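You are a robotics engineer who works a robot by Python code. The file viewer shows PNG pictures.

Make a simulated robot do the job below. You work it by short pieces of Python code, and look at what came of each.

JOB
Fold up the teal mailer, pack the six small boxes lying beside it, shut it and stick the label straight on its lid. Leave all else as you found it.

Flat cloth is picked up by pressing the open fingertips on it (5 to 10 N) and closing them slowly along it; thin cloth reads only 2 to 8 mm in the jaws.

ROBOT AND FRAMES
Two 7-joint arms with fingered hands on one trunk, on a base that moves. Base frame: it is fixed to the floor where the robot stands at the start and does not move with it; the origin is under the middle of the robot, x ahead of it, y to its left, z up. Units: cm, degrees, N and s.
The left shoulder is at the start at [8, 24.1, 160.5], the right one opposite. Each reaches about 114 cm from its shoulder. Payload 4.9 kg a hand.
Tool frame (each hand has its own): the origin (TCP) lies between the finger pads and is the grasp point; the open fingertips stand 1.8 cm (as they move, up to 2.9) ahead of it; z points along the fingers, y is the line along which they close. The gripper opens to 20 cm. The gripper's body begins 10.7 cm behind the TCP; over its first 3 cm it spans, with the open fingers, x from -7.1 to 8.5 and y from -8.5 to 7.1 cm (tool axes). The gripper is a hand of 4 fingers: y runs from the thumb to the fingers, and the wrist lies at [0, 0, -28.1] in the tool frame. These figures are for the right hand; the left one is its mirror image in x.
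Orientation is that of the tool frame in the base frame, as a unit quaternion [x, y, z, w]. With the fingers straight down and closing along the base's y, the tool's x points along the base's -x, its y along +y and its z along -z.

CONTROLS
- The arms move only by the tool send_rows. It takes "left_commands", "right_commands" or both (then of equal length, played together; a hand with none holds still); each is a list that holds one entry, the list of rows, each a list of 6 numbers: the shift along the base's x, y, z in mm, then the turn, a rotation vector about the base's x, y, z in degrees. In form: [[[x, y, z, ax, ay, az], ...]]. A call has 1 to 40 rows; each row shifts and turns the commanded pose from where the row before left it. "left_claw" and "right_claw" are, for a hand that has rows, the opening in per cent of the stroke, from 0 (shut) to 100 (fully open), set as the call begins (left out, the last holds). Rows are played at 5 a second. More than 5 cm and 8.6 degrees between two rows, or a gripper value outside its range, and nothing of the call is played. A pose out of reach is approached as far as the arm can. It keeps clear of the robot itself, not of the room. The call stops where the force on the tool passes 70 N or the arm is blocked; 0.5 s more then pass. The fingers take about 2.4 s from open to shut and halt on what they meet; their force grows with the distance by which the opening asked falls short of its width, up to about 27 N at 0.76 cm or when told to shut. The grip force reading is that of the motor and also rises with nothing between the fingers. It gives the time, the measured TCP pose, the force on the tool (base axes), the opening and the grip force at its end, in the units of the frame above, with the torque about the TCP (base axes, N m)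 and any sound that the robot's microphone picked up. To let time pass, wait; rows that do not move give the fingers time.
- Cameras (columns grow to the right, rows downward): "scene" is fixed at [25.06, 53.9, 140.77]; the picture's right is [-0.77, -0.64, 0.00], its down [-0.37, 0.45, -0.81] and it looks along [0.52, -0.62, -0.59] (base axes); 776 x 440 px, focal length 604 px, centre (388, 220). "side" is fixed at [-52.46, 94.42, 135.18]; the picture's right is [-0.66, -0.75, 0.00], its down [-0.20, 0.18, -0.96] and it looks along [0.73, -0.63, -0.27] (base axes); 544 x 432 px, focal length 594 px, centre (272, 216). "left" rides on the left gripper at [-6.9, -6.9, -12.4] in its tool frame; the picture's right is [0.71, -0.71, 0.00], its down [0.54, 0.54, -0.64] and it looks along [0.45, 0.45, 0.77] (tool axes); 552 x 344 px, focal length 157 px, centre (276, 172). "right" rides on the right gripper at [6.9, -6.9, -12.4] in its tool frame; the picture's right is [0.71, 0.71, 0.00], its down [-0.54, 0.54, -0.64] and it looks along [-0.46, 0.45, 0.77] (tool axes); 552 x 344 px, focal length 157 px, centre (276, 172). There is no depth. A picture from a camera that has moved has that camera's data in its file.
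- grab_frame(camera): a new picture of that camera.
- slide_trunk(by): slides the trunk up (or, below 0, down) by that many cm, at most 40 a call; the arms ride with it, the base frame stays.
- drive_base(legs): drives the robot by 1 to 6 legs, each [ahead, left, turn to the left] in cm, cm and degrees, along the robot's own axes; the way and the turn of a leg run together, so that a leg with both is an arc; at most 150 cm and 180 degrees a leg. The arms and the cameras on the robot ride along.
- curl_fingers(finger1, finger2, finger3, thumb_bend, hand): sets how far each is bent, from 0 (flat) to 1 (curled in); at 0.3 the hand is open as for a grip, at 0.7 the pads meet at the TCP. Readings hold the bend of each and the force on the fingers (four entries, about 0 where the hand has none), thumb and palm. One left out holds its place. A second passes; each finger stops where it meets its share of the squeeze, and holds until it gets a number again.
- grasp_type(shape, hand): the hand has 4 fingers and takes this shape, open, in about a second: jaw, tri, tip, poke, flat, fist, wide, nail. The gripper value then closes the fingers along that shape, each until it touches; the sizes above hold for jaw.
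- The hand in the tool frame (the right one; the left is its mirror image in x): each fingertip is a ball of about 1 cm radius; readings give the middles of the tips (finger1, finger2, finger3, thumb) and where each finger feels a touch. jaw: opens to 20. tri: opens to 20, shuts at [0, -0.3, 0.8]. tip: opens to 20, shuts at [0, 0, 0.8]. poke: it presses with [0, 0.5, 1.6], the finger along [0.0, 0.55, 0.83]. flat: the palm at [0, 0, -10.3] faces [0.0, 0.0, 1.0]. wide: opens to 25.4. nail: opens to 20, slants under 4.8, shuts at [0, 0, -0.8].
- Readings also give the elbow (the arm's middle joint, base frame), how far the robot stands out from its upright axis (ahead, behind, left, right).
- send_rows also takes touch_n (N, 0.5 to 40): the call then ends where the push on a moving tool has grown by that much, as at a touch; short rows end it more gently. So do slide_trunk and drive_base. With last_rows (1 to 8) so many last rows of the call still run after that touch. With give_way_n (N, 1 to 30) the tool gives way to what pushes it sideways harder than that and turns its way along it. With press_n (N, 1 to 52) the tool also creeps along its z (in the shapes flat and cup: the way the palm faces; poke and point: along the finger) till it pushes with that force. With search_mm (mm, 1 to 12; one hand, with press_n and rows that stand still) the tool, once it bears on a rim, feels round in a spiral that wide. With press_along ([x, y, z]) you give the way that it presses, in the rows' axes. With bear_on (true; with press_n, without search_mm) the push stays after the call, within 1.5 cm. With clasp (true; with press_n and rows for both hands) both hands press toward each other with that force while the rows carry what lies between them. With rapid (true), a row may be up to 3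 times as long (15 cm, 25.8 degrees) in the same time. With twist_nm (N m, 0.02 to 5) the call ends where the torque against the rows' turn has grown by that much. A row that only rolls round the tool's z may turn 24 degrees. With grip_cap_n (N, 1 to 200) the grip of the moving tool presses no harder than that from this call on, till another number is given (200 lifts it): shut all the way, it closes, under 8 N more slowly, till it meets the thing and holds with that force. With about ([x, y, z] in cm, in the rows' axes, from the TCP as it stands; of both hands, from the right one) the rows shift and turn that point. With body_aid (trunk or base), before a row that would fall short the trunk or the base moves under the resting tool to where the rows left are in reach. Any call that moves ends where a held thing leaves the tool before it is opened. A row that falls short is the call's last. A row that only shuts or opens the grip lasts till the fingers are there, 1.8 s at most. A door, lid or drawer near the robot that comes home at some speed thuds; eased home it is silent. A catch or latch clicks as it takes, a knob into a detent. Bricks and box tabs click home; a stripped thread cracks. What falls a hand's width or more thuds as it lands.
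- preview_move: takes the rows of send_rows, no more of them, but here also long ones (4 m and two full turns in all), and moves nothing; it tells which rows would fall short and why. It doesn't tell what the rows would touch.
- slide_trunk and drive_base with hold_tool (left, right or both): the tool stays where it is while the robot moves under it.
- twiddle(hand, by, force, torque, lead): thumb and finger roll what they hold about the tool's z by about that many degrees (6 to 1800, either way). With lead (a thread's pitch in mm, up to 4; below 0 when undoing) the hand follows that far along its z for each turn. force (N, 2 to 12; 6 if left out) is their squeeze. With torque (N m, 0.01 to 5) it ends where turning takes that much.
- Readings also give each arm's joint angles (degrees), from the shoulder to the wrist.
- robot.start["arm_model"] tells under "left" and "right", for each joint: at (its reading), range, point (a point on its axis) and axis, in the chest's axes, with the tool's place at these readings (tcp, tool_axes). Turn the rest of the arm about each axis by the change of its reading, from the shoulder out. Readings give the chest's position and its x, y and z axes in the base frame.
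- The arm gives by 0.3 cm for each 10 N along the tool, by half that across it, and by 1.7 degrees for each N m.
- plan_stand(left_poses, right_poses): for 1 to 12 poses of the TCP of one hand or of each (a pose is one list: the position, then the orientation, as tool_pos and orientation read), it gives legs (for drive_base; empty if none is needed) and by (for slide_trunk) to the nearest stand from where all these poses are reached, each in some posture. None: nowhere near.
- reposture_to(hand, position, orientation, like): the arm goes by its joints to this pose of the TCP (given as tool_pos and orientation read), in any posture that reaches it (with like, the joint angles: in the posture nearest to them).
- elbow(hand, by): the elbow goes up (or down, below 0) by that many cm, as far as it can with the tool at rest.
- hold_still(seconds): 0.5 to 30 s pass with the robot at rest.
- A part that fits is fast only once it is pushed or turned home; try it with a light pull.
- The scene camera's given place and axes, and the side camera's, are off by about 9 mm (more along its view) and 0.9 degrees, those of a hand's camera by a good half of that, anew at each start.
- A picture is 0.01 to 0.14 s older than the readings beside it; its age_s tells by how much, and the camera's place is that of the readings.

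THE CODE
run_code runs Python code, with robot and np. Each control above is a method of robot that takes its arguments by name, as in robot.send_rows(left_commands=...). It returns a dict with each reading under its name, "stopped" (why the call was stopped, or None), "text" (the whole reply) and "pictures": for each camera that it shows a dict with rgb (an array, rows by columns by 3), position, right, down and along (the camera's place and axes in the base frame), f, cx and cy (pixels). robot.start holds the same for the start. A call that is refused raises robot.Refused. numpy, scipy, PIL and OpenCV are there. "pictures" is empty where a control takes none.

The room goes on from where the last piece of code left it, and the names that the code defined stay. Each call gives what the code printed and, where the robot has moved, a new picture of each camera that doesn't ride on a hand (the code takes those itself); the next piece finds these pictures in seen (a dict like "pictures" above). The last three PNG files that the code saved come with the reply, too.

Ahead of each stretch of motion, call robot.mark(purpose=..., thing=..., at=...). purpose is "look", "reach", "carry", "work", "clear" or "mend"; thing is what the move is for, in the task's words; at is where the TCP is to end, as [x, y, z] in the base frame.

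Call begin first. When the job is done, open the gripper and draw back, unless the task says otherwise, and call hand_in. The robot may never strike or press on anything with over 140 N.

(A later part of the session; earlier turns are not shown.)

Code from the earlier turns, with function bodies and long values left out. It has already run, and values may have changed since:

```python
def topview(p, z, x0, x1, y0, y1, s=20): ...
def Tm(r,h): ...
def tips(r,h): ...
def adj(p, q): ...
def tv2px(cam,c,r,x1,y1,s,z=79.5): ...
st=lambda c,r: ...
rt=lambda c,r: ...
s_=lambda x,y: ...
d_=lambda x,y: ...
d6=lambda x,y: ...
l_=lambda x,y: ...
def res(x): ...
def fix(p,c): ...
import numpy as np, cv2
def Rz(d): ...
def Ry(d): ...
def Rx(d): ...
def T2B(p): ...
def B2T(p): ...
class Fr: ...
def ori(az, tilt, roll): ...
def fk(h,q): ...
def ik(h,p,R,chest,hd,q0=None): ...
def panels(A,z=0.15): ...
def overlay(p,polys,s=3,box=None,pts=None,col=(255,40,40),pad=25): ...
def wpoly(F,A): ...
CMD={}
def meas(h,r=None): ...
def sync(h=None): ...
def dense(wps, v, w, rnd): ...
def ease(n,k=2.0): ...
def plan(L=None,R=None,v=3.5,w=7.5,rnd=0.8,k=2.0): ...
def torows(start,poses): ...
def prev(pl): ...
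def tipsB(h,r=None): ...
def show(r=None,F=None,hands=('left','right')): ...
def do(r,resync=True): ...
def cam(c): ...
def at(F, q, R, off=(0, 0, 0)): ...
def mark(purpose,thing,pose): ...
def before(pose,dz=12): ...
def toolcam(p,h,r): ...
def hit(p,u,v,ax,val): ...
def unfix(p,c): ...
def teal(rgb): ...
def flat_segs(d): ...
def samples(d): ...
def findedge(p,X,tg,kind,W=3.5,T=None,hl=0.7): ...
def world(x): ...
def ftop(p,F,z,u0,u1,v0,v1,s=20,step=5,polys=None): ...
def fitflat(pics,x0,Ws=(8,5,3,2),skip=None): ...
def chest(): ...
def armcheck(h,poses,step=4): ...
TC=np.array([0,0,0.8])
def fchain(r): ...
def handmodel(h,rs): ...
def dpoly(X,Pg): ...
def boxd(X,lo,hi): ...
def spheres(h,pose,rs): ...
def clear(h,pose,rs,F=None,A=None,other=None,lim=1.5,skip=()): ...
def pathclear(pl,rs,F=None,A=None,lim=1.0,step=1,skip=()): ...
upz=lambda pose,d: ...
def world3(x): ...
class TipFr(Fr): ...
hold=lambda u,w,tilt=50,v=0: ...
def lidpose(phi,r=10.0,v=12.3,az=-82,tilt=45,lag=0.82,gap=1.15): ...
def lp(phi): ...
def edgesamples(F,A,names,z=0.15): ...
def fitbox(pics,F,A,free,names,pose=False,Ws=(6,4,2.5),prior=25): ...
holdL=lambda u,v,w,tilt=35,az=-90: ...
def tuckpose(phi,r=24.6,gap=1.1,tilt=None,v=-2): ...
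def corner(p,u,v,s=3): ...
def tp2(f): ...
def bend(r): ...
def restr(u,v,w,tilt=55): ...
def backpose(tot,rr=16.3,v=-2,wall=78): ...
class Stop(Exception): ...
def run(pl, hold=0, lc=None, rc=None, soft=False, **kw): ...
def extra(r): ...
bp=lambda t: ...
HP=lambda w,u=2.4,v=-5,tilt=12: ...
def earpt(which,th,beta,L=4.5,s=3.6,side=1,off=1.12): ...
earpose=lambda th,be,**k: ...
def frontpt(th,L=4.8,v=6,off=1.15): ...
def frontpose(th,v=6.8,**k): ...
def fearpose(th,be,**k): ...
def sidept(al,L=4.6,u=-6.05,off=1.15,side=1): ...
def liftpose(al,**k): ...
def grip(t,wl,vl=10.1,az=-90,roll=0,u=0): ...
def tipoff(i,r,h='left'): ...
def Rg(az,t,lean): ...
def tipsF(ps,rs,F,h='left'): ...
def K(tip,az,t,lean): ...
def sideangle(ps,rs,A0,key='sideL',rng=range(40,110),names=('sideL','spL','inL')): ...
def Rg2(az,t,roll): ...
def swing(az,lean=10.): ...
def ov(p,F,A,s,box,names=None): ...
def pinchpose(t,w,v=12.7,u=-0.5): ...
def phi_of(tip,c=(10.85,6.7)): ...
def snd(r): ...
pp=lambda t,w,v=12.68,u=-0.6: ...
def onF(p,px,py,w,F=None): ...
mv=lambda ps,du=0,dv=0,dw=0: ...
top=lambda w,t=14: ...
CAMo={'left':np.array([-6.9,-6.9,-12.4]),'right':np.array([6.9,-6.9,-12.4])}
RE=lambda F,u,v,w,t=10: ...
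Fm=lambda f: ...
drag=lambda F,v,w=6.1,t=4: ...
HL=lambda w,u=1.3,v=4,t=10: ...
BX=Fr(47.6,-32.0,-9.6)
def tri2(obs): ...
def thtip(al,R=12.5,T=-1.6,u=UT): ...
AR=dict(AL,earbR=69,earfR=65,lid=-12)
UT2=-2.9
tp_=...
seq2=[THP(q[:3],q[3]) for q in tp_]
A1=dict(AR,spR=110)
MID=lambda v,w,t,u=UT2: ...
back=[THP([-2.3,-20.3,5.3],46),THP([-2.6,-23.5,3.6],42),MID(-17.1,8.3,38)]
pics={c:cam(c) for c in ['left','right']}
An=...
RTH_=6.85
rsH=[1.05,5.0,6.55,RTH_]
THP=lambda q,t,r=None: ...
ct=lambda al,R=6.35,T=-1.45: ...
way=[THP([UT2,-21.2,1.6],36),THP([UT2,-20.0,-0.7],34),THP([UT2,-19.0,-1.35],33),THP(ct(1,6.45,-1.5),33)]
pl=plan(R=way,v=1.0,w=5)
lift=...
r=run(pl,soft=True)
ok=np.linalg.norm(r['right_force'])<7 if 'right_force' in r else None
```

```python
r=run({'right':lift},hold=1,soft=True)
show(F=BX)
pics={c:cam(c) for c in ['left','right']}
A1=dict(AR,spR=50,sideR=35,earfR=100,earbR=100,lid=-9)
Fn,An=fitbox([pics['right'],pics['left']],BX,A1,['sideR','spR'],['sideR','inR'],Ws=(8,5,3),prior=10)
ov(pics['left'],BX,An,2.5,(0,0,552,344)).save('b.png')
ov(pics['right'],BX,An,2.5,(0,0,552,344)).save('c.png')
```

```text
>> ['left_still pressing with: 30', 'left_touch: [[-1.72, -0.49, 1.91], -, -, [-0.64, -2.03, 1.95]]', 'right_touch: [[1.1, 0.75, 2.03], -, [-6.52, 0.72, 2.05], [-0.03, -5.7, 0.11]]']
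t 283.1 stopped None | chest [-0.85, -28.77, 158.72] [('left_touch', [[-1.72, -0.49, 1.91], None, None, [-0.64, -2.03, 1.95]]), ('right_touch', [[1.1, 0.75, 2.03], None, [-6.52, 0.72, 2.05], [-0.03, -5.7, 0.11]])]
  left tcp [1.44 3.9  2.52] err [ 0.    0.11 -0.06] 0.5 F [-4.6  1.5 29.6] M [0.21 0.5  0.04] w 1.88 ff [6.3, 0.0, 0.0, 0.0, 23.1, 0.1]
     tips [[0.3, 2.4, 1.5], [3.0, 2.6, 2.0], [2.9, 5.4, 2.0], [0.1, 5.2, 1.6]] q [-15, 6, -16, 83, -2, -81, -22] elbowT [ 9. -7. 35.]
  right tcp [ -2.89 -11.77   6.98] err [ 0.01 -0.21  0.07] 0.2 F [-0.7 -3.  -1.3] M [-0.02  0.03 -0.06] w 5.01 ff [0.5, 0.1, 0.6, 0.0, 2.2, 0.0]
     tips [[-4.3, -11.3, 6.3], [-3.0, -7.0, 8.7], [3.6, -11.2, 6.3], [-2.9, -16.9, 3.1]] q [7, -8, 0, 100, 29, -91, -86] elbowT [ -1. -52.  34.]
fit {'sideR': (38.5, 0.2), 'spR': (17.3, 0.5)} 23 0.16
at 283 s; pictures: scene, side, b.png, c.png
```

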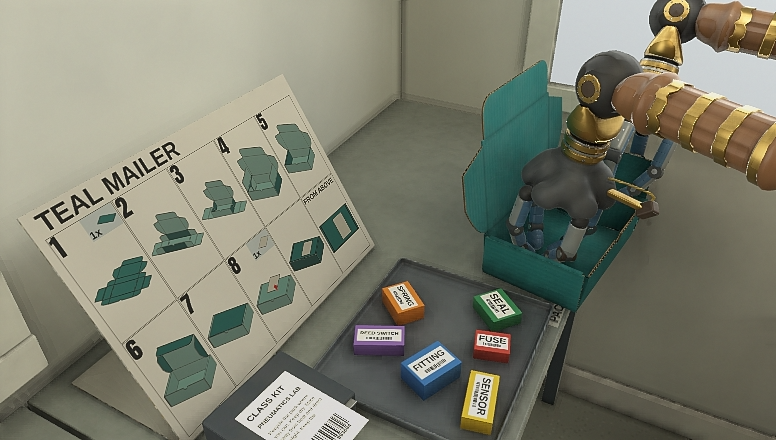

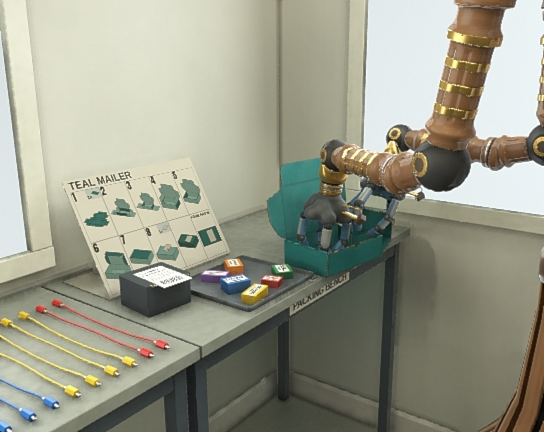

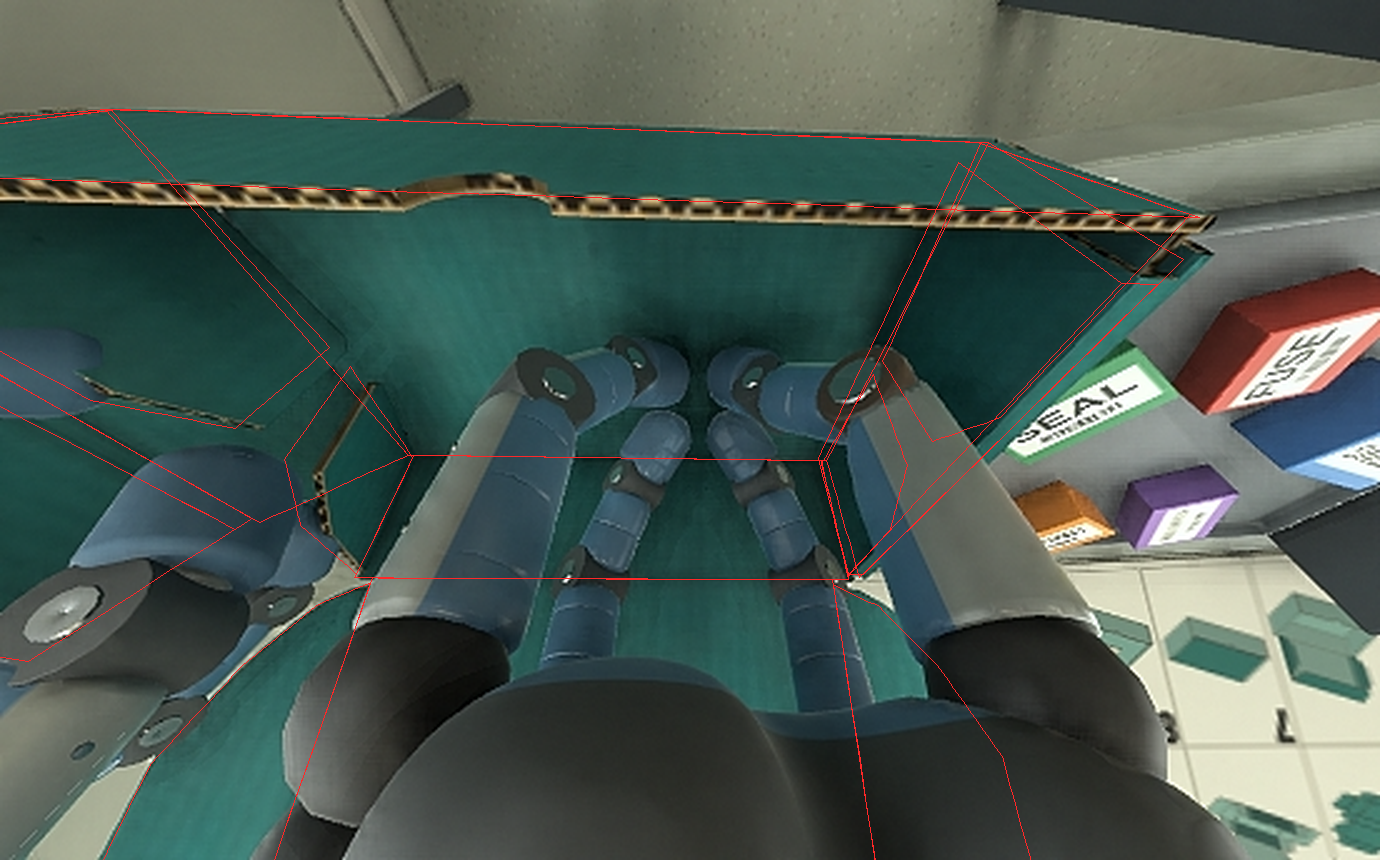

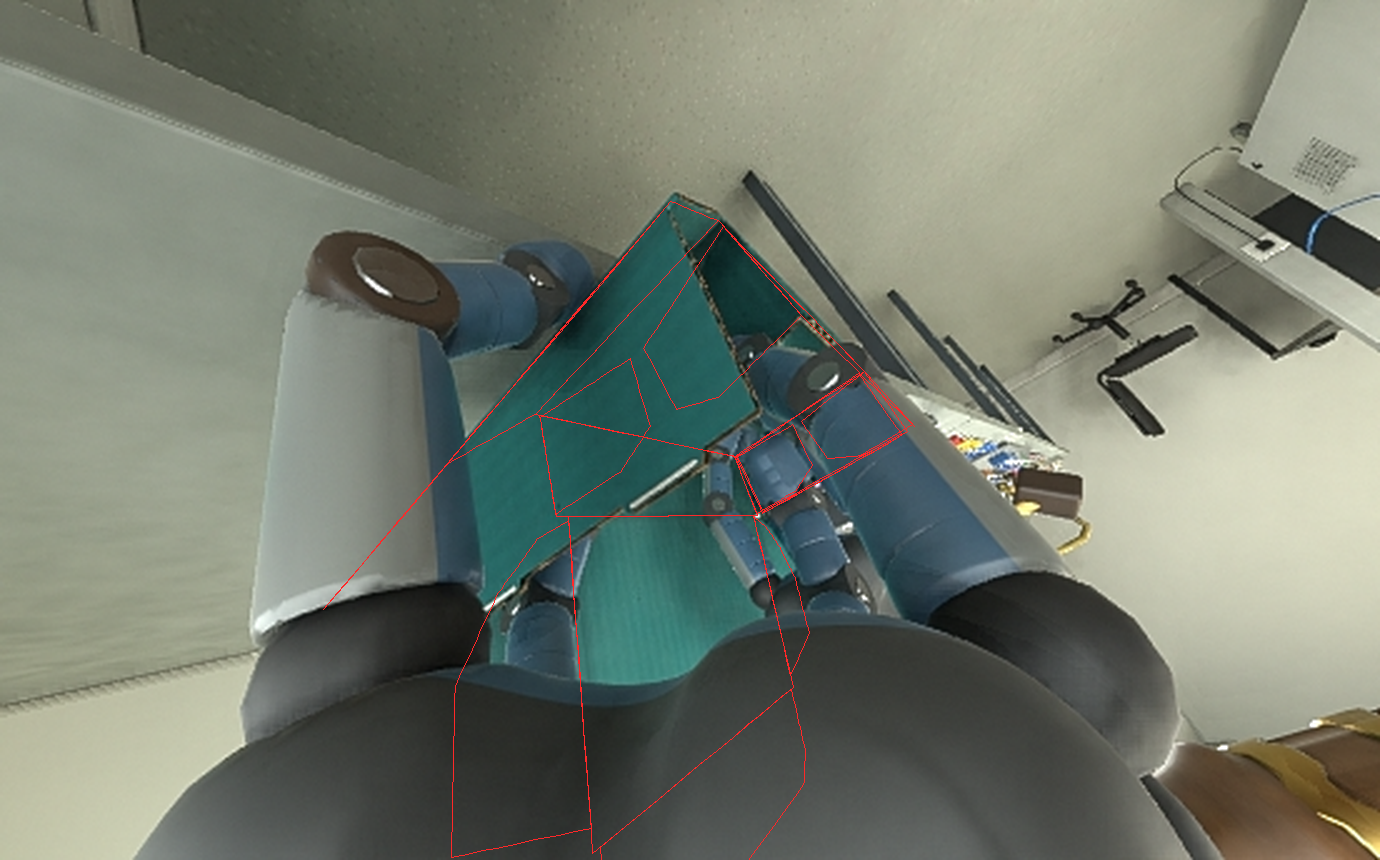

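```python
RTH_=6.55; rsH=[1.3,5.0,6.55,RTH_]
way=[THP([UT2,v_,w_],t_) for v_,w_,t_ in ((-16.85,4.1,32),(-17.0,5.4,38),(-16.5,7.4,46),(-14.8,9.0,54),(-12.2,9.3,58),(-10.4,8.9,62))]
pl=plan(R=way,v=1.4,w=6,rnd=0.5)
for ps in pl['right']:
    print(tipsF(ps,rsH,BX,'right').round(1).tolist(),clear('right',ps,rsH,BX,dict(AR,earfR=85,earbR=85,lid=-9),other=(CMD['left'],[2]*4),lim=0.6,skip=('inR','spR','sideR')))
mark('work','teal mailer: raise the right side wall',way[-1])
r=run(pl,hold=1,soft=True)
show(F=BX)
pics={c:cam(c) for c in ['left','right']}
A1=dict(AR,spR=80,sideR=75,earfR=88,earbR=88,lid=-9)
Fn,An=fitbox([pics['right'],pics['left']],BX,A1,['sideR','spR'],['sideR','inR'],Ws=(8,5,3),prior=10)
ov(pics['left'],BX,An,2.5,(0,0,552,344)).save('b.png')
ov(pics['right'],BX,An,2.5,(0,0,552,344)).save('c.png')
```

```text
[[-4.2, -11.2, 6.7], [-2.9, -6.9, 9.2], [3.7, -11.2, 6.7], [-2.9, -16.9, 3.4]] {'earbR': (-0.6, 'f3tip'), 'earfR': (-0.7, 'f1tip')}
[[-4.2, -11.4, 7.7], [-2.9, -7.2, 10.4], [3.6, -11.4, 7.7], [-2.9, -16.9, 4.2]] {'earbR': (0.2, 'f3tip'), 'earfR': (0.1, 'f1tip')}
[[-4.2, -11.7, 9.0], [-2.9, -7.7, 11.9], [3.6, -11.7, 9.0], [-2.9, -17.0, 5.1]] {}
[[-4.2, -11.9, 10.2], [-2.9, -8.1, 13.4], [3.6, -11.9, 10.2], [-2.9, -16.9, 6.0]] {}
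[[-4.2, -11.9, 11.5], [-2.9, -8.3, 15.0], [3.6, -11.9, 11.5], [-2.9, -16.6, 6.9]] {}
[[-4.2, -11.7, 12.7], [-2.9, -8.3, 16.5], [3.6, -11.7, 12.7], [-2.9, -16.0, 7.8]] {}
[[-4.2, -11.1, 13.9], [-2.9, -8.0, 17.9], [3.7, -11.1, 13.9], [-2.9, -15.1, 8.7]] {}
[[-4.2, -10.1, 14.5], [-2.9, -7.3, 18.6], [3.6, -10.1, 14.5], [-2.9, -13.8, 9.1]] {}
[[-4.2, -8.8, 14.8], [-2.9, -6.2, 19.0], [3.6, -8.8, 14.8], [-2.9, -12.3, 9.2]] {'otherhand': (2.5, 'f2tip')}
[[-4.2, -7.8, 14.7], [-2.9, -5.4, 19.1], [3.7, -7.8, 14.7], [-2.9, -11.1, 9.0]] {'otherhand': (1.8, 'f2tip')}
[[-4.2, -7.3, 14.7], [-2.9, -5.0, 19.1], [3.7, -7.3, 14.7], [-2.9, -10.4, 8.9]] {'otherhand': (1.5, 'f2tip')}
  >> ['left_still pressing with: 30', 'left_touch: [[-1.82, -0.62, 1.87], -, -, [-0.57, -2.12, 1.87]]', 'right_touch: [-, -, -, [-0.06, -6.39, 1.11]]', 'stopped in row 5 (right hand): the held thing left the tool; the commanded pose is now the measured one']
  >> ['left_still pressing with: 30', 'left_touch: [[-1.86, -0.54, 1.93], -, -, [-0.66, -2.08, 1.85]]', 'right_touch: [-, -, -, [-0.02, -6.6, 1.03]]', 'stopped in row 2 (right hand): the held thing left the tool; the commanded pose is now the measured one']
  >> ['left_still pressing with: 30', 'left_touch: [[-1.79, -0.54, 1.88], -, -, [-0.62, -1.93, 1.87]]', 'right_touch: [-, -, -, [0.19, -7.15, 1.64]]']
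t 287.5 stopped None | chest [-0.83, -28.77, 158.72] [('left_touch', [[-1.79, -0.54, 1.88], None, None, [-0.62, -1.93, 1.87]]), ('right_touch', [None, None, None, [0.19, -7.15, 1.64]])]
  left tcp [1.49 3.94 2.48] err [ 0.05  0.15 -0.1 ] 0.5 F [-3.4  0.4 30.1] M [ 0.07  0.54 -0.02] w 1.98 ff [12.0, 0.0, 0.0, 0.1, 17.7, 0.1]
     tips [[0.2, 2.5, 1.4], [3.0, 2.7, 1.9], [2.9, 5.4, 2.0], [0.2, 5.3, 1.4]] q [-15, 6, -16, 83, -2, -80, -22] elbowT [ 9. -7. 35.]
  right tcp [-2.97 -8.   14.97] err [-0.07  0.03 -0.09] 0.3 F [-0.  -0.8  1.1] M [-0.1  -0.03  0.  ] w 5.23 ff [0.0, 0.0, 0.0, 0.0, 1.4, 0.0]
     tips [[-3.9, -7.3, 14.6], [-3.0, -4.9, 19.0], [3.5, -7.3, 14.6], [-3.0, -10.7, 8.8]] q [12, -7, 4, 95, 62, -95, -95] elbowT [ -0. -52.  34.]
fit {'sideR': (75.3, 7.1), 'spR': (82.9, 7.8)} 3 0.29
at 287 s; pictures: scene, side, b.png, c.png
```

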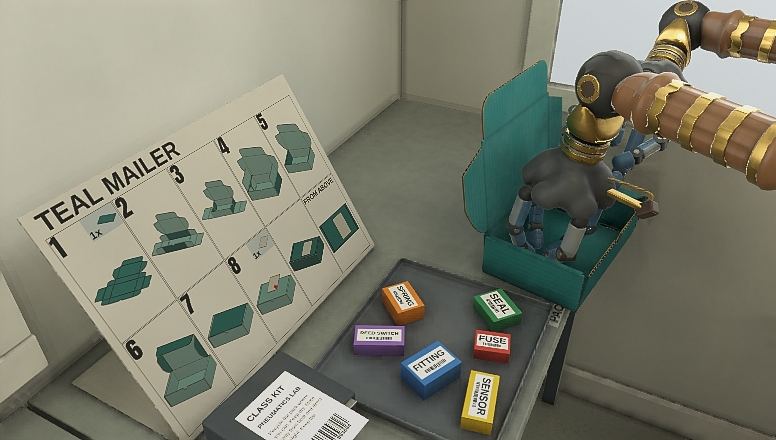

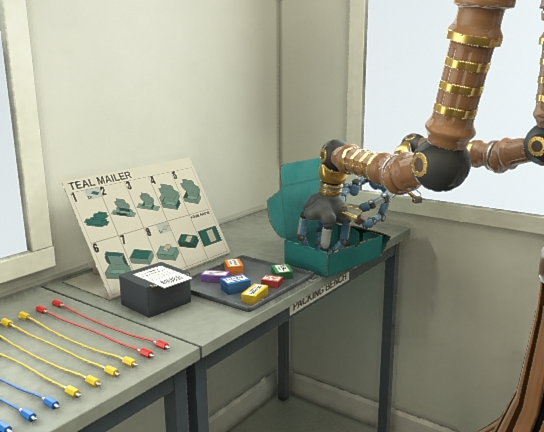

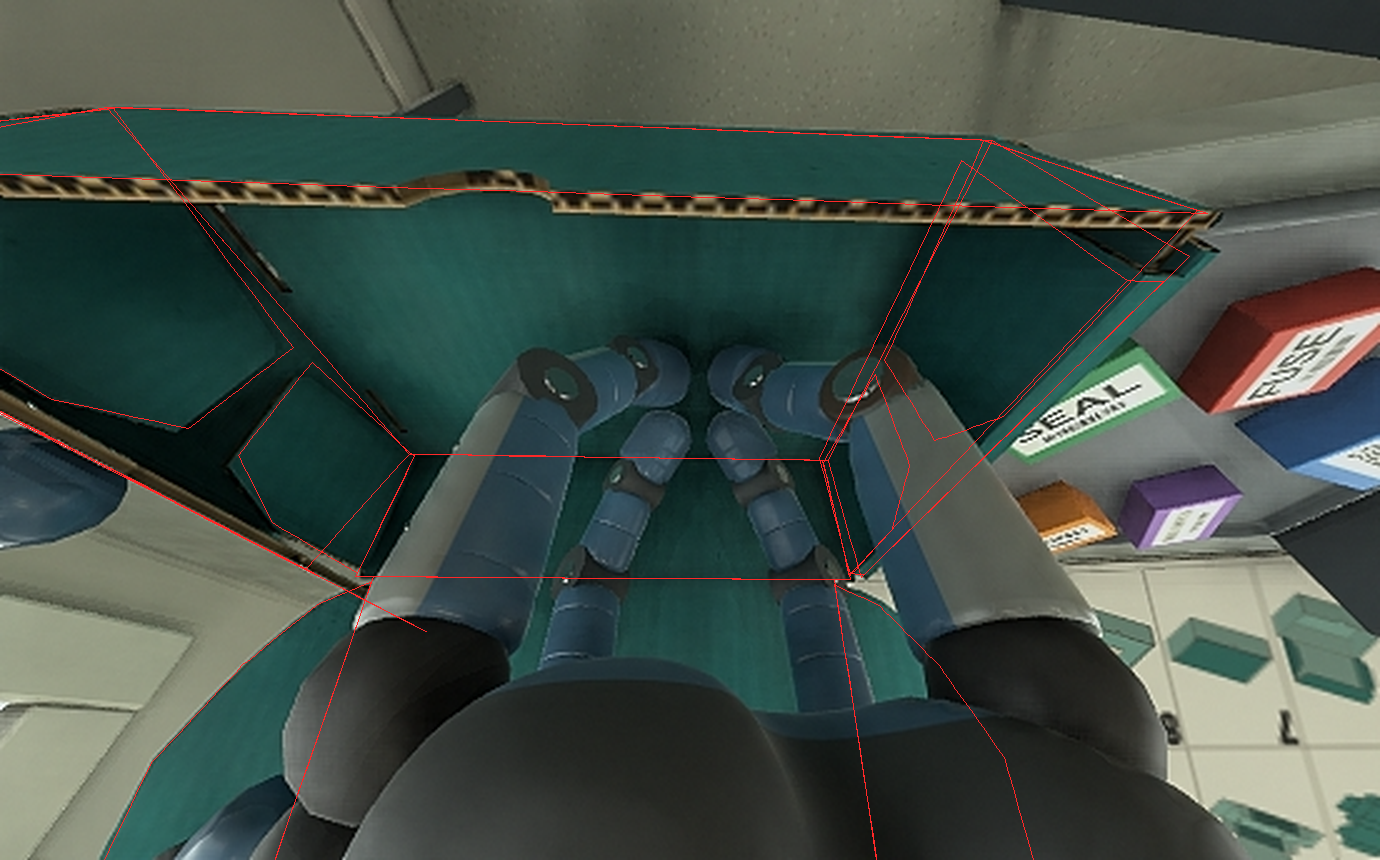

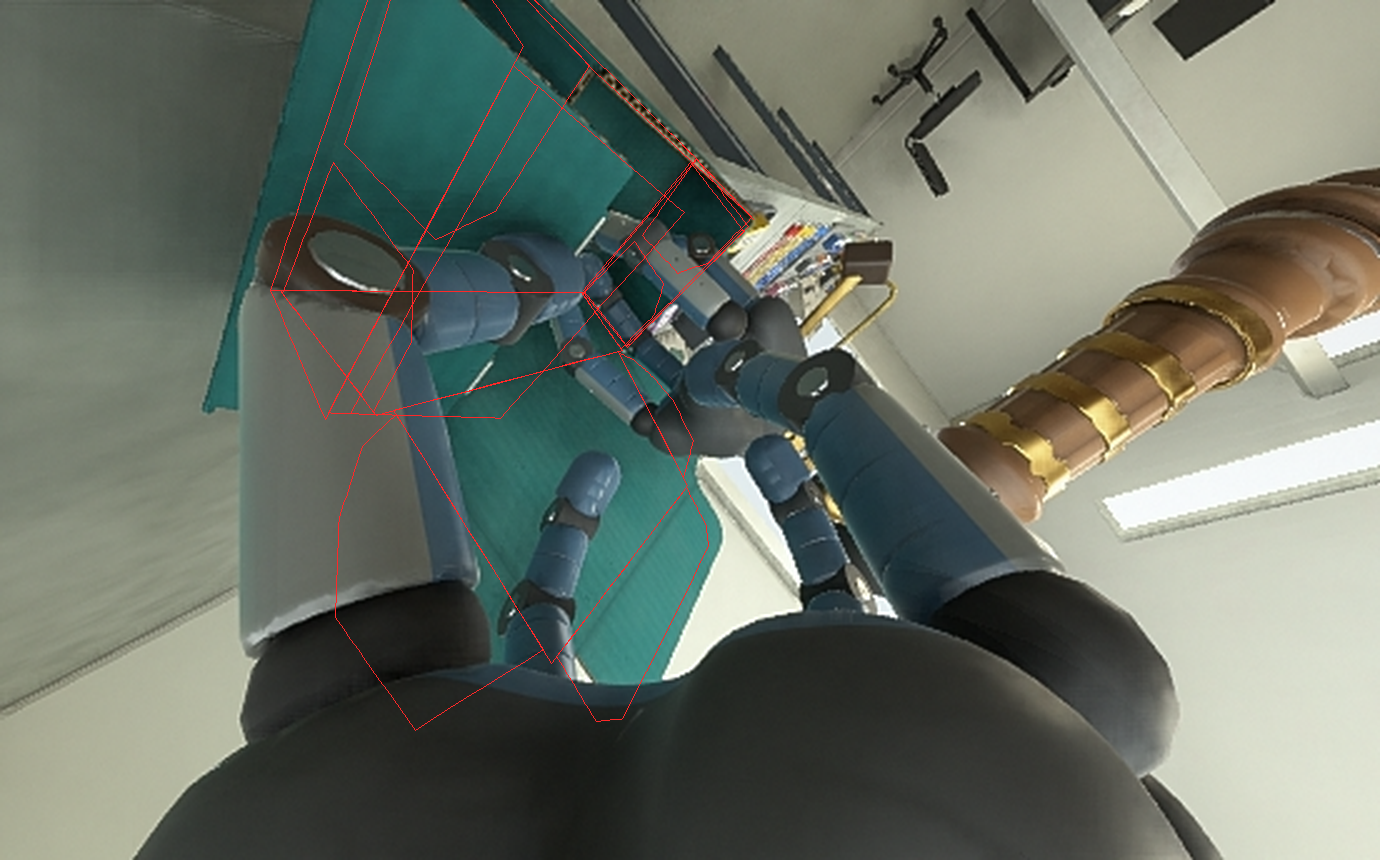

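```python
def onU(p,px,py,u,F=None):
    F=F or BX
    d=p['along']*p['f']+p['right']*(px-p['cx'])+p['down']*(py-p['cy']); o=F.inv(p['position']); d=F.R.T@d
    return o+d*(u-o[0])/d[0]
def onV(p,px,py,v,F=None):
    F=F or BX
    d=p['along']*p['f']+p['right']*(px-p['cx'])+p['down']*(py-p['cy']); o=F.inv(p['position']); d=F.R.T@d
    return o+d*(v-o[1])/d[1]
pr=pics['right']
print(onU(pr,207/2.5-.5,410/2.5-.5,7.39).round(2),onU(pr,632/2.5-.5,173/2.5-.5,-6.95).round(2))
Fn,An=fitbox([pics['right'],pics['left']],BX,dict(A1,sideR=55,spR=95),['sideR','spR'],['sideR','inR'],Ws=(10,5,3),prior=10)
ov(pics['right'],BX,An,2.5,(0,0,552,344)).save('c.png')
PP=lambda v,w,t,u=-0.3,roll=45: at(BX,[u,v,w],ori(90,t,roll),TC)
for roll in (45,135):
    ps=PP(-10.6,7.3,45,roll=roll); print(roll,tipsF(ps,[4.6]*4,BX,'right').round(1).tolist(),BX.inv(ps[0]+ps[1]@CAMo['right']).round(1))
```

```text
[  7.39 -15.71   5.11] [-6.95 -9.89  8.31]
fit {'sideR': (48.8, 0.1), 'spR': (100.1, 1.5)} 21 0.65
45 [[-3.6, -12.9, 5.0], [-3.6, -8.3, 9.6], [3.0, -8.3, 9.6], [3.0, -12.9, 5.0]] [ -0.3 -26.8   9.7]
135 [[-3.6, -8.3, 9.6], [3.0, -8.3, 9.6], [3.0, -12.9, 5.0], [-3.6, -12.9, 5.0]] [-10.1 -19.9  16.6]
at 287 s; pictures: c.png
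```

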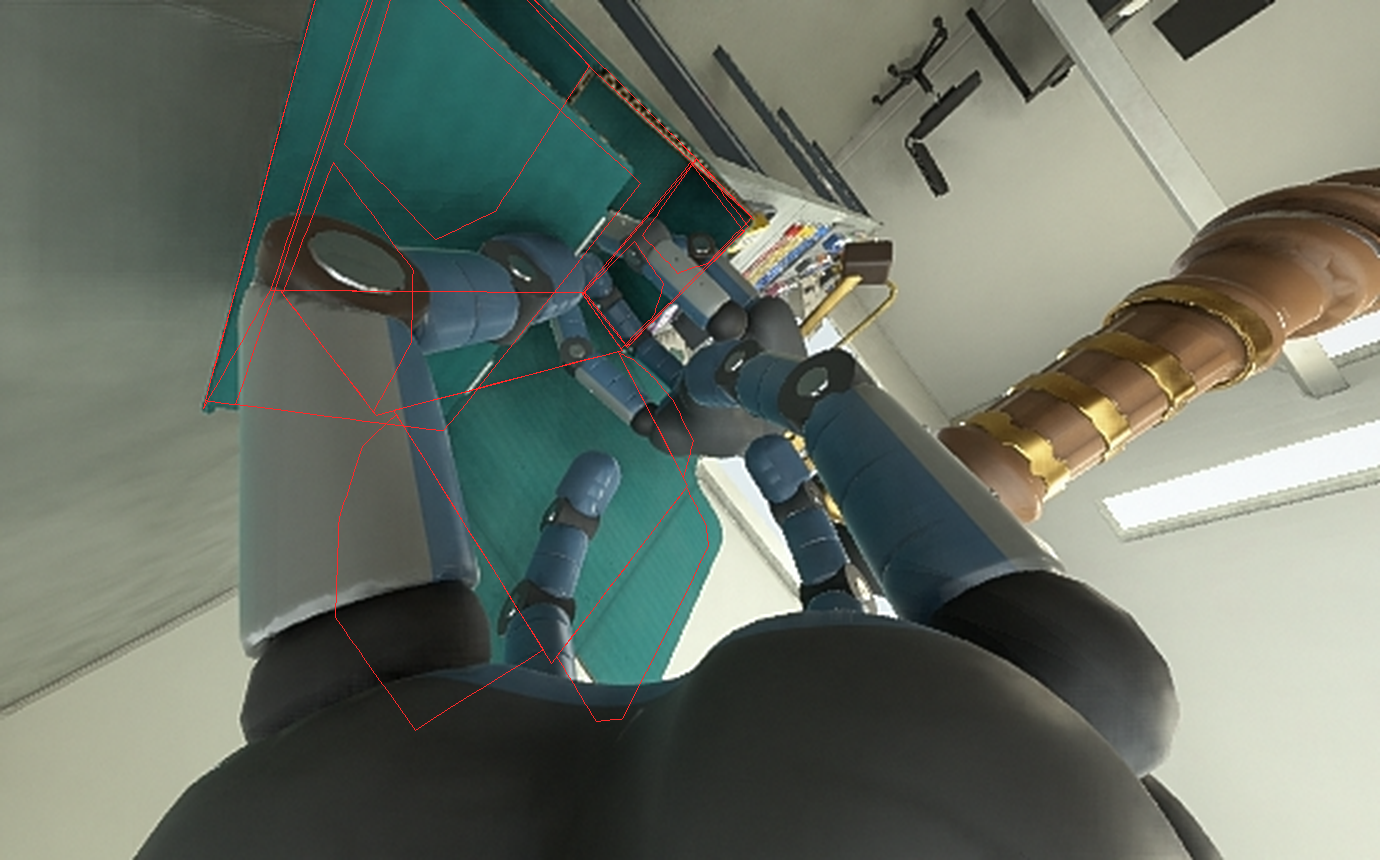

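```python
way=[THP([UT2,v_,w_],t_) for v_,w_,t_ in ((-13,8.6,57),(-15.3,8.4,52),(-17.2,8.4,47),(-19.2,8.7,42))]
pl=plan(R=way,v=1.2,w=5)
armcheck('right',pl['right'],3)
mark('reach','teal mailer: right side wall (new hold to roll it over)',PP(-21.6,8.2,22,roll=135))
r=run(pl,soft=True)
show(F=BX,hands=('right',))
pics={c:cam(c) for c in ['left','right']}
best=None
Fn,An=fitbox([pics['right'],pics['left']],BX,dict(A1,sideR=36,spR=58,earfR=80,earbR=80),['sideR','spR'],['sideR','inR'],Ws=(12,6,3),prior=10)
ov(pics['left'],BX,An,2.5,(0,0,552,344)).save('b.png')
ov(pics['right'],BX,An,2.5,(0,0,552,344)).save('c.png')
```

```text
r [ 43. -40.  15.] [ 13.  -7.   5.  95.  61. -96. -95.] 0.0 elbow [ -0. -52.  34.] wrist [ 39. -64.  29.]
r [ 43. -43.  14.] [ 13.  -7.   6.  98.  54. -98. -94.] 0.0 elbow [ -0. -52.  34.] wrist [ 39. -65.  31.]
r [ 42. -46.  14.] [  13.   -7.    6.  103.   44. -100.  -92.] 0.0 elbow [ -0. -52.  34.] wrist [ 39. -65.  34.]
r [ 42. -46.  14.] [  13.   -7.    5.  103.   43. -100.  -92.] 0.0 elbow [ -0. -52.  34.] wrist [ 39. -65.  35.]
  >> ['left_still pressing with: 30', 'left_touch: [[-1.75, -0.66, 1.89], -, -, [-0.59, -1.99, 2.04]]']
t 289.5 stopped None | chest [-0.82, -28.77, 158.71] [('left_touch', [[-1.75, -0.66, 1.89], None, None, [-0.59, -1.99, 2.04]])]
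  right tcp [ -2.77 -14.82  13.39] err [ 0.13  0.04 -0.29] 0.4 F [0.5 0.6 0.3] M [-0.04  0.02 -0.01] w 4.93 ff [0.0, 0.1, 0.0, 0.0, 0.3, 0.1]
     tips [[-3.6, -14.3, 12.8], [-2.9, -10.6, 16.1], [3.7, -14.2, 12.8], [-2.7, -19.3, 8.6]] q [11, -7, 6, 104, 43, -100, -92] elbowT [ -1. -52.  34.]
fit {'sideR': (27.6, 2.1), 'spR': (58.0, 4.2)} 10 0.95
at 290 s; pictures: scene, side, b.png, c.png
```

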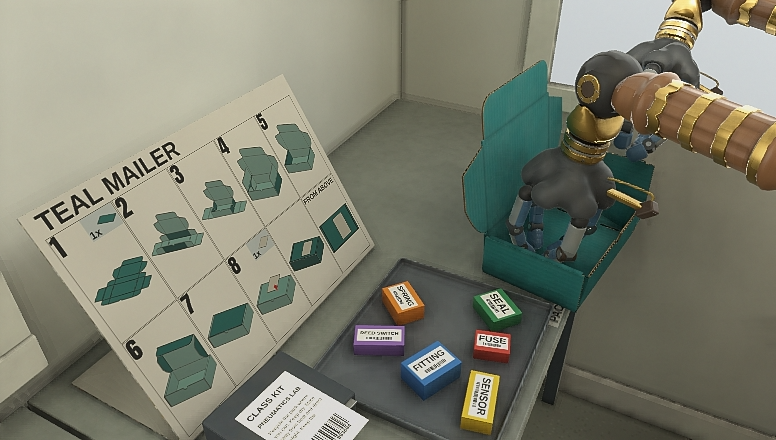

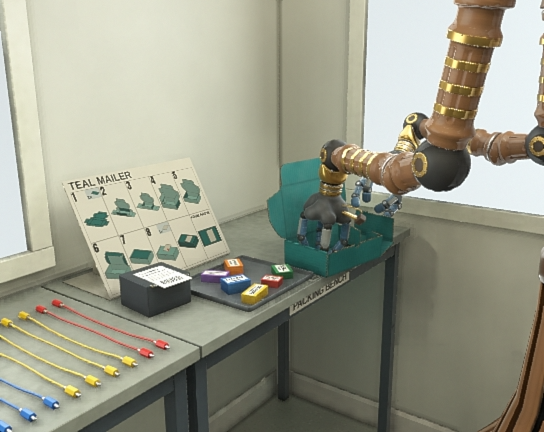

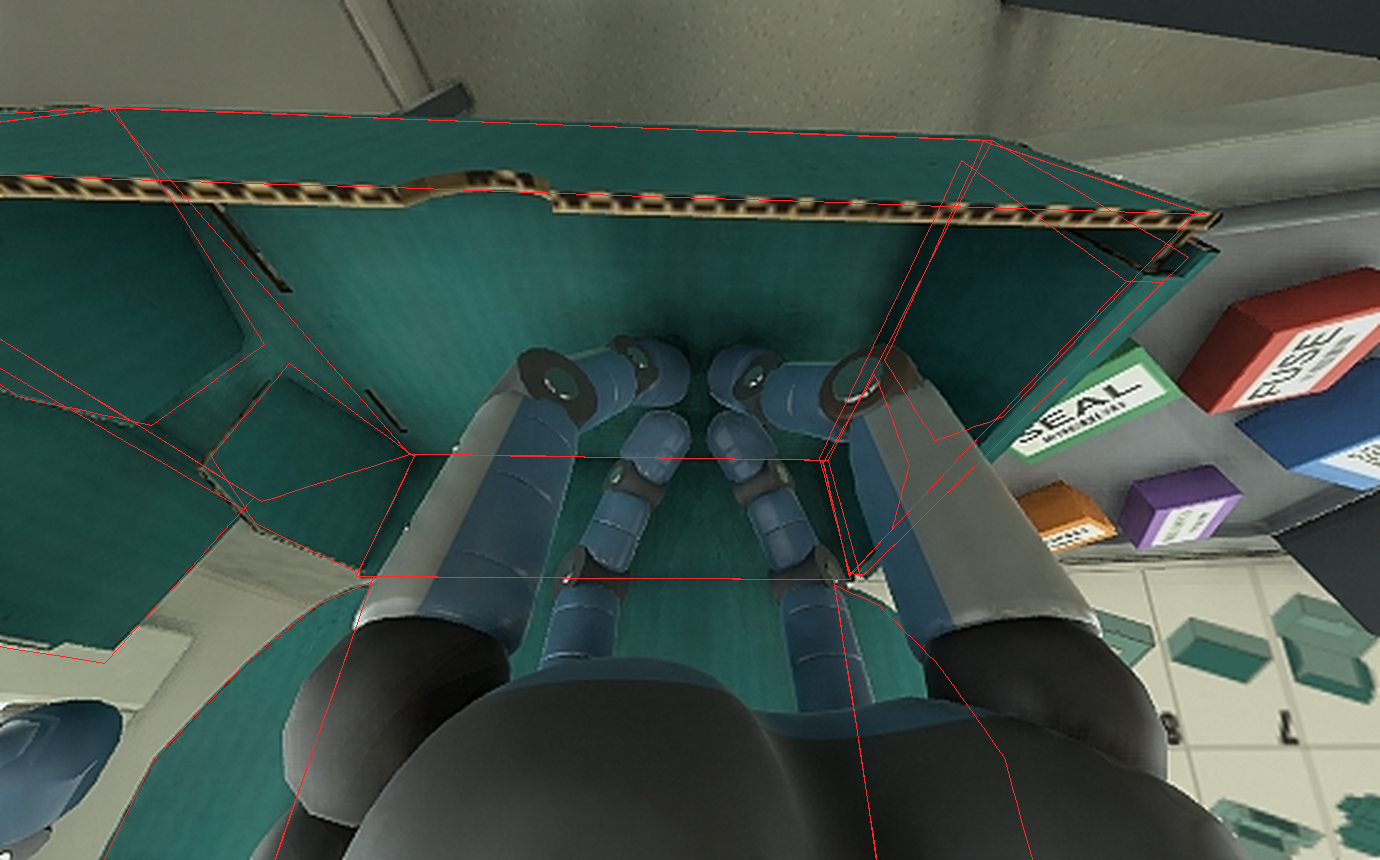

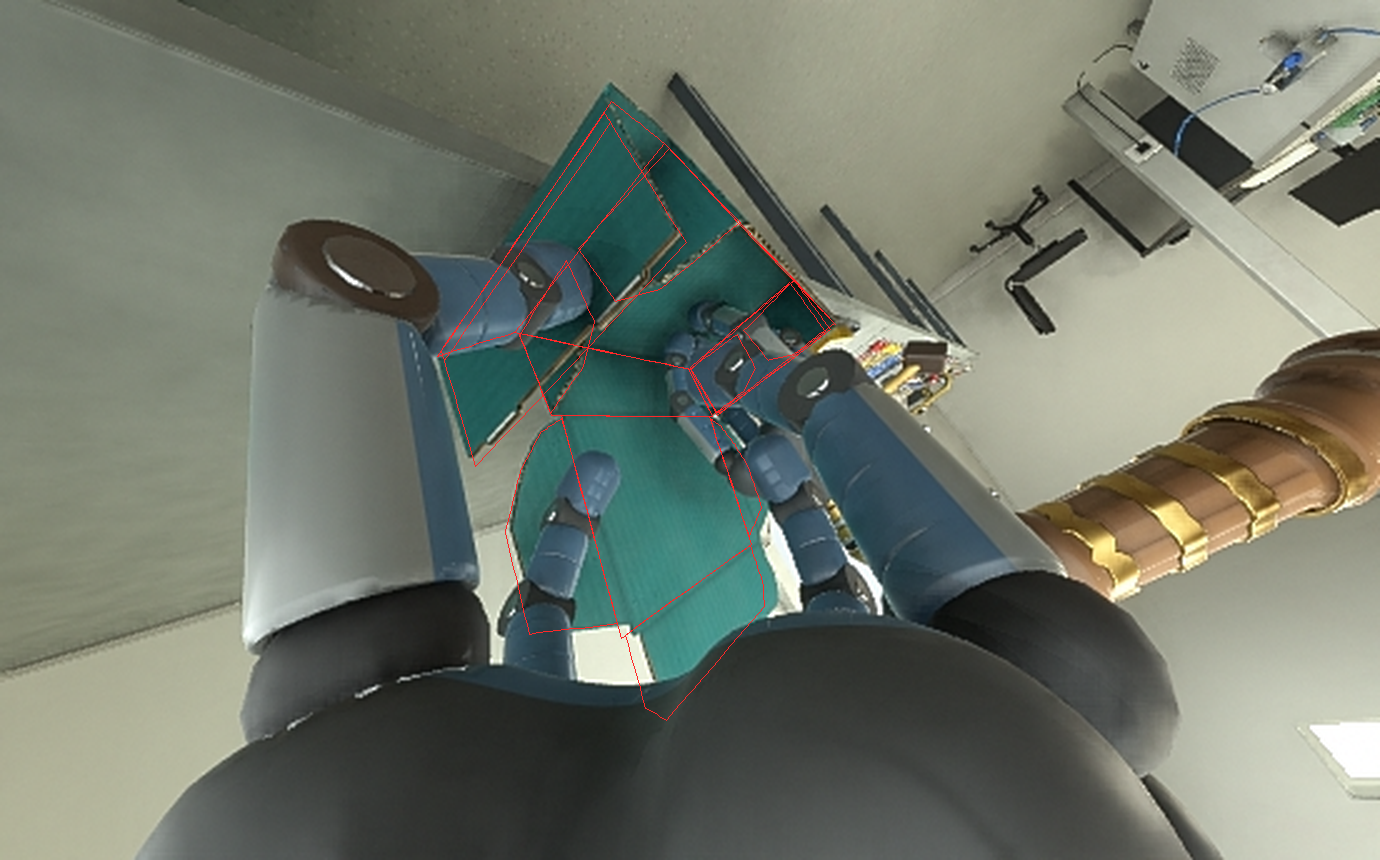

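```python
AS=dict(An,sideR=27,spR=57,earfR=77,earbR=77,lid=-9)
way=[PP(-17.6,13.6,35,u=-1.9,roll=108),PP(-21.6,12.0,24,u=-0.6,roll=131),PP(-22.2,8.4,20,roll=135)]
pl=plan(R=way,v=1.8,w=7.5)
for i,ps in enumerate(pl['right']):
    f=min(1,(i+2)/4); rs_=[a+(4.6-a)*f for a in [1.05,5,6.55,6.55]]
    print(tipsF(ps,rs_,BX,'right').round(1).tolist(),clear('right',ps,rs_,BX,AS,other=(CMD['left'],[2]*4),lim=0.8))
armcheck('right',pl['right'],3)
```

```text
[[-5.6, -14.7, 13.2], [-2.5, -11.2, 16.3], [2.8, -15.0, 13.0], [-3.0, -19.0, 9.5]] {'inR': (-0.0, 'thtip')}
[[-6.1, -15.4, 13.6], [-1.8, -12.2, 16.2], [2.6, -16.3, 12.9], [-3.2, -19.7, 10.1]] {'inR': (0.6, 'thtip')}
[[-6.5, -16.0, 14.1], [-0.9, -13.4, 16.1], [2.4, -17.9, 12.8], [-3.2, -20.6, 10.8]] {}
[[-6.0, -16.7, 14.2], [-0.1, -14.6, 15.7], [2.6, -19.5, 12.4], [-3.4, -21.7, 11.0]] {}
[[-5.4, -17.4, 14.0], [0.8, -15.8, 15.0], [2.7, -21.1, 11.9], [-3.5, -22.8, 10.8]] {}
[[-4.8, -18.1, 13.6], [1.6, -17.0, 14.2], [2.8, -22.7, 11.3], [-3.6, -23.8, 10.7]] {}
[[-4.2, -18.7, 13.0], [2.3, -18.1, 13.3], [2.9, -24.0, 10.6], [-3.6, -24.6, 10.3]] {}
[[-3.8, -19.0, 11.6], [2.7, -18.7, 11.7], [2.9, -24.8, 9.3], [-3.6, -25.0, 9.2]] {'inR': (0.7, 'f2tip')}
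[[-3.7, -19.1, 10.2], [2.9, -19.0, 10.2], [2.9, -25.1, 7.9], [-3.6, -25.2, 7.9]] {'inR': (-0.1, 'f2tip')}
[[-3.6, -19.1, 9.5], [3.0, -19.1, 9.5], [3.0, -25.3, 7.3], [-3.6, -25.3, 7.3]] {'inR': (-0.1, 'f1dist')}
r [ 42. -47.  14.] [  12.   -7.    6.  104.   42. -101.  -89.] 0.0 elbow [ -0. -52.  34.] wrist [ 39. -65.  35.]
r [ 43. -50.  14.] [  13.   -5.    6.  106.   35. -103.  -70.] 0.0 elbow [  1. -52.  34.] wrist [ 40. -65.  37.]
r [ 43. -53.  13.] [  13.   -4.    5.  105.   25. -103.  -53.] 0.0 elbow [  2. -52.  34.] wrist [ 41. -65.  38.]
r [ 44. -54.   9.] [  12.   -4.    4.  102.   20. -100.  -48.] 0.0 elbow [  2. -52.  34.] wrist [ 42. -64.  36.]
r [ 44. -54.   9.] [  12.   -4.    4.  102.   20. -100.  -48.] 0.0 elbow [  2. -52.  34.] wrist [ 42. -64.  36.]
at 290 s; pictures: none, as the robot has not moved
```

```python
def IP(v,w,t,r=4.6,u=-0.3):  # pose from the inner pair's tip centre
    g=r*0.7071; a=np.radians(t); return PP(v-g*np.cos(a),w-g*np.sin(a),t,u=u,roll=135)
way=[PP(-17.9,13.4,35,u=-1.9,roll=108),PP(-21.9,12.0,24,u=-0.6,roll=131),IP(-19.6,9.3,20),IP(-16.2,8.9,24),IP(-13.0,7.9,32)]
pl=plan(R=way,v=1.7,w=7.5,rnd=0.6)
pl={'right':pl['right'][1:]}
for i,ps in enumerate(pl['right']): print(tipsF(ps,[4.6]*4,BX,'right')[[1,2]].round(1).tolist())
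mark('work','teal mailer: roll the right side over',way[-1])
r=run(pl,rc=36,hold=1,soft=True)
show(F=BX)
pics={c:cam(c) for c in ['left','right']}
Fn,An=fitbox([pics['right'],pics['left']],BX,dict(AS,sideR=46,spR=100,earfR=85,earbR=85),['sideR','spR'],['sideR','inR'],Ws=(12,6,3),prior=10)
ov(pics['left'],BX,An,2.5,(0,0,552,344)).save('b.png')
ov(pics['right'],BX,An,2.5,(0,0,552,344)).save('c.png')
```

```text
[[-1.8, -12.3, 16.1], [2.1, -16.4, 12.8]]
[[-1.0, -13.6, 16.0], [2.4, -18.1, 12.7]]
[[-0.1, -14.8, 15.6], [2.6, -19.7, 12.3]]
[[0.7, -15.9, 15.0], [2.7, -21.3, 11.8]]
[[1.5, -17.2, 14.3], [2.8, -22.8, 11.3]]
[[2.2, -18.3, 13.5], [2.9, -24.2, 10.8]]
[[2.6, -19.0, 12.1], [2.9, -25.0, 9.6]]
[[2.8, -19.4, 10.5], [2.9, -25.4, 8.1]]
[[2.9, -19.0, 9.3], [3.0, -25.1, 7.0]]
[[3.0, -17.6, 9.1], [3.0, -23.6, 6.6]]
[[3.0, -16.1, 8.8], [3.0, -22.0, 6.1]]
[[3.0, -14.7, 8.4], [3.0, -20.4, 5.4]]
[[3.0, -13.6, 8.1], [3.0, -19.2, 4.8]]
[[3.0, -13.0, 7.9], [3.0, -18.5, 4.5]]
  >> ['left_still pressing with: 30', 'left_touch: [[-1.71, -0.66, 1.89], -, -, [-0.55, -2.07, 1.9]]', 'right_touch: [[4.4, -0.64, 1.9], -, [-4.62, 0.4, 2.04], -]']
t 293.0 stopped None | chest [-0.83, -28.8, 158.72] [('left_touch', [[-1.71, -0.66, 1.89], None, None, [-0.55, -2.07, 1.9]]), ('right_touch', [[4.4, -0.64, 1.9], None, [-4.62, 0.4, 2.04], None])]
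  left tcp [1.48 3.95 2.48] err [ 0.04  0.16 -0.1 ] 0.5 F [-3.4  0.7 29.1] M [0.13 0.5  0.04] w 1.97 ff [11.0, 0.0, 0.0, 0.1, 18.2, 0.1]
     tips [[0.2, 2.5, 1.4], [3.0, 2.7, 1.9], [2.9, 5.4, 2.0], [0.2, 5.3, 1.4]] q [-15, 6, -16, 83, -2, -80, -22] elbowT [ 9. -7. 35.]
  right tcp [ -0.29 -16.21   6.67] err [ 0.01 -0.03 -0.18] 0.4 F [ 0.3 -3.5  3. ] M [-0.15 -0.05 -0.15] w 7.24 ff [0.9, 0.0, 4.3, 0.1, 0.0, 0.1]
     tips [[-3.5, -13.0, 7.7], [3.0, -13.0, 7.7], [2.9, -18.7, 4.2], [-3.5, -18.5, 4.3]] q [11, -4, 4, 96, 32, -93, -48] elbowT [  2. -52.  34.]
fit {'sideR': (40.6, 15.2), 'spR': (100.0, 10.0)} 3 0.93
at 293 s; pictures: scene, side, b.png, c.png
```

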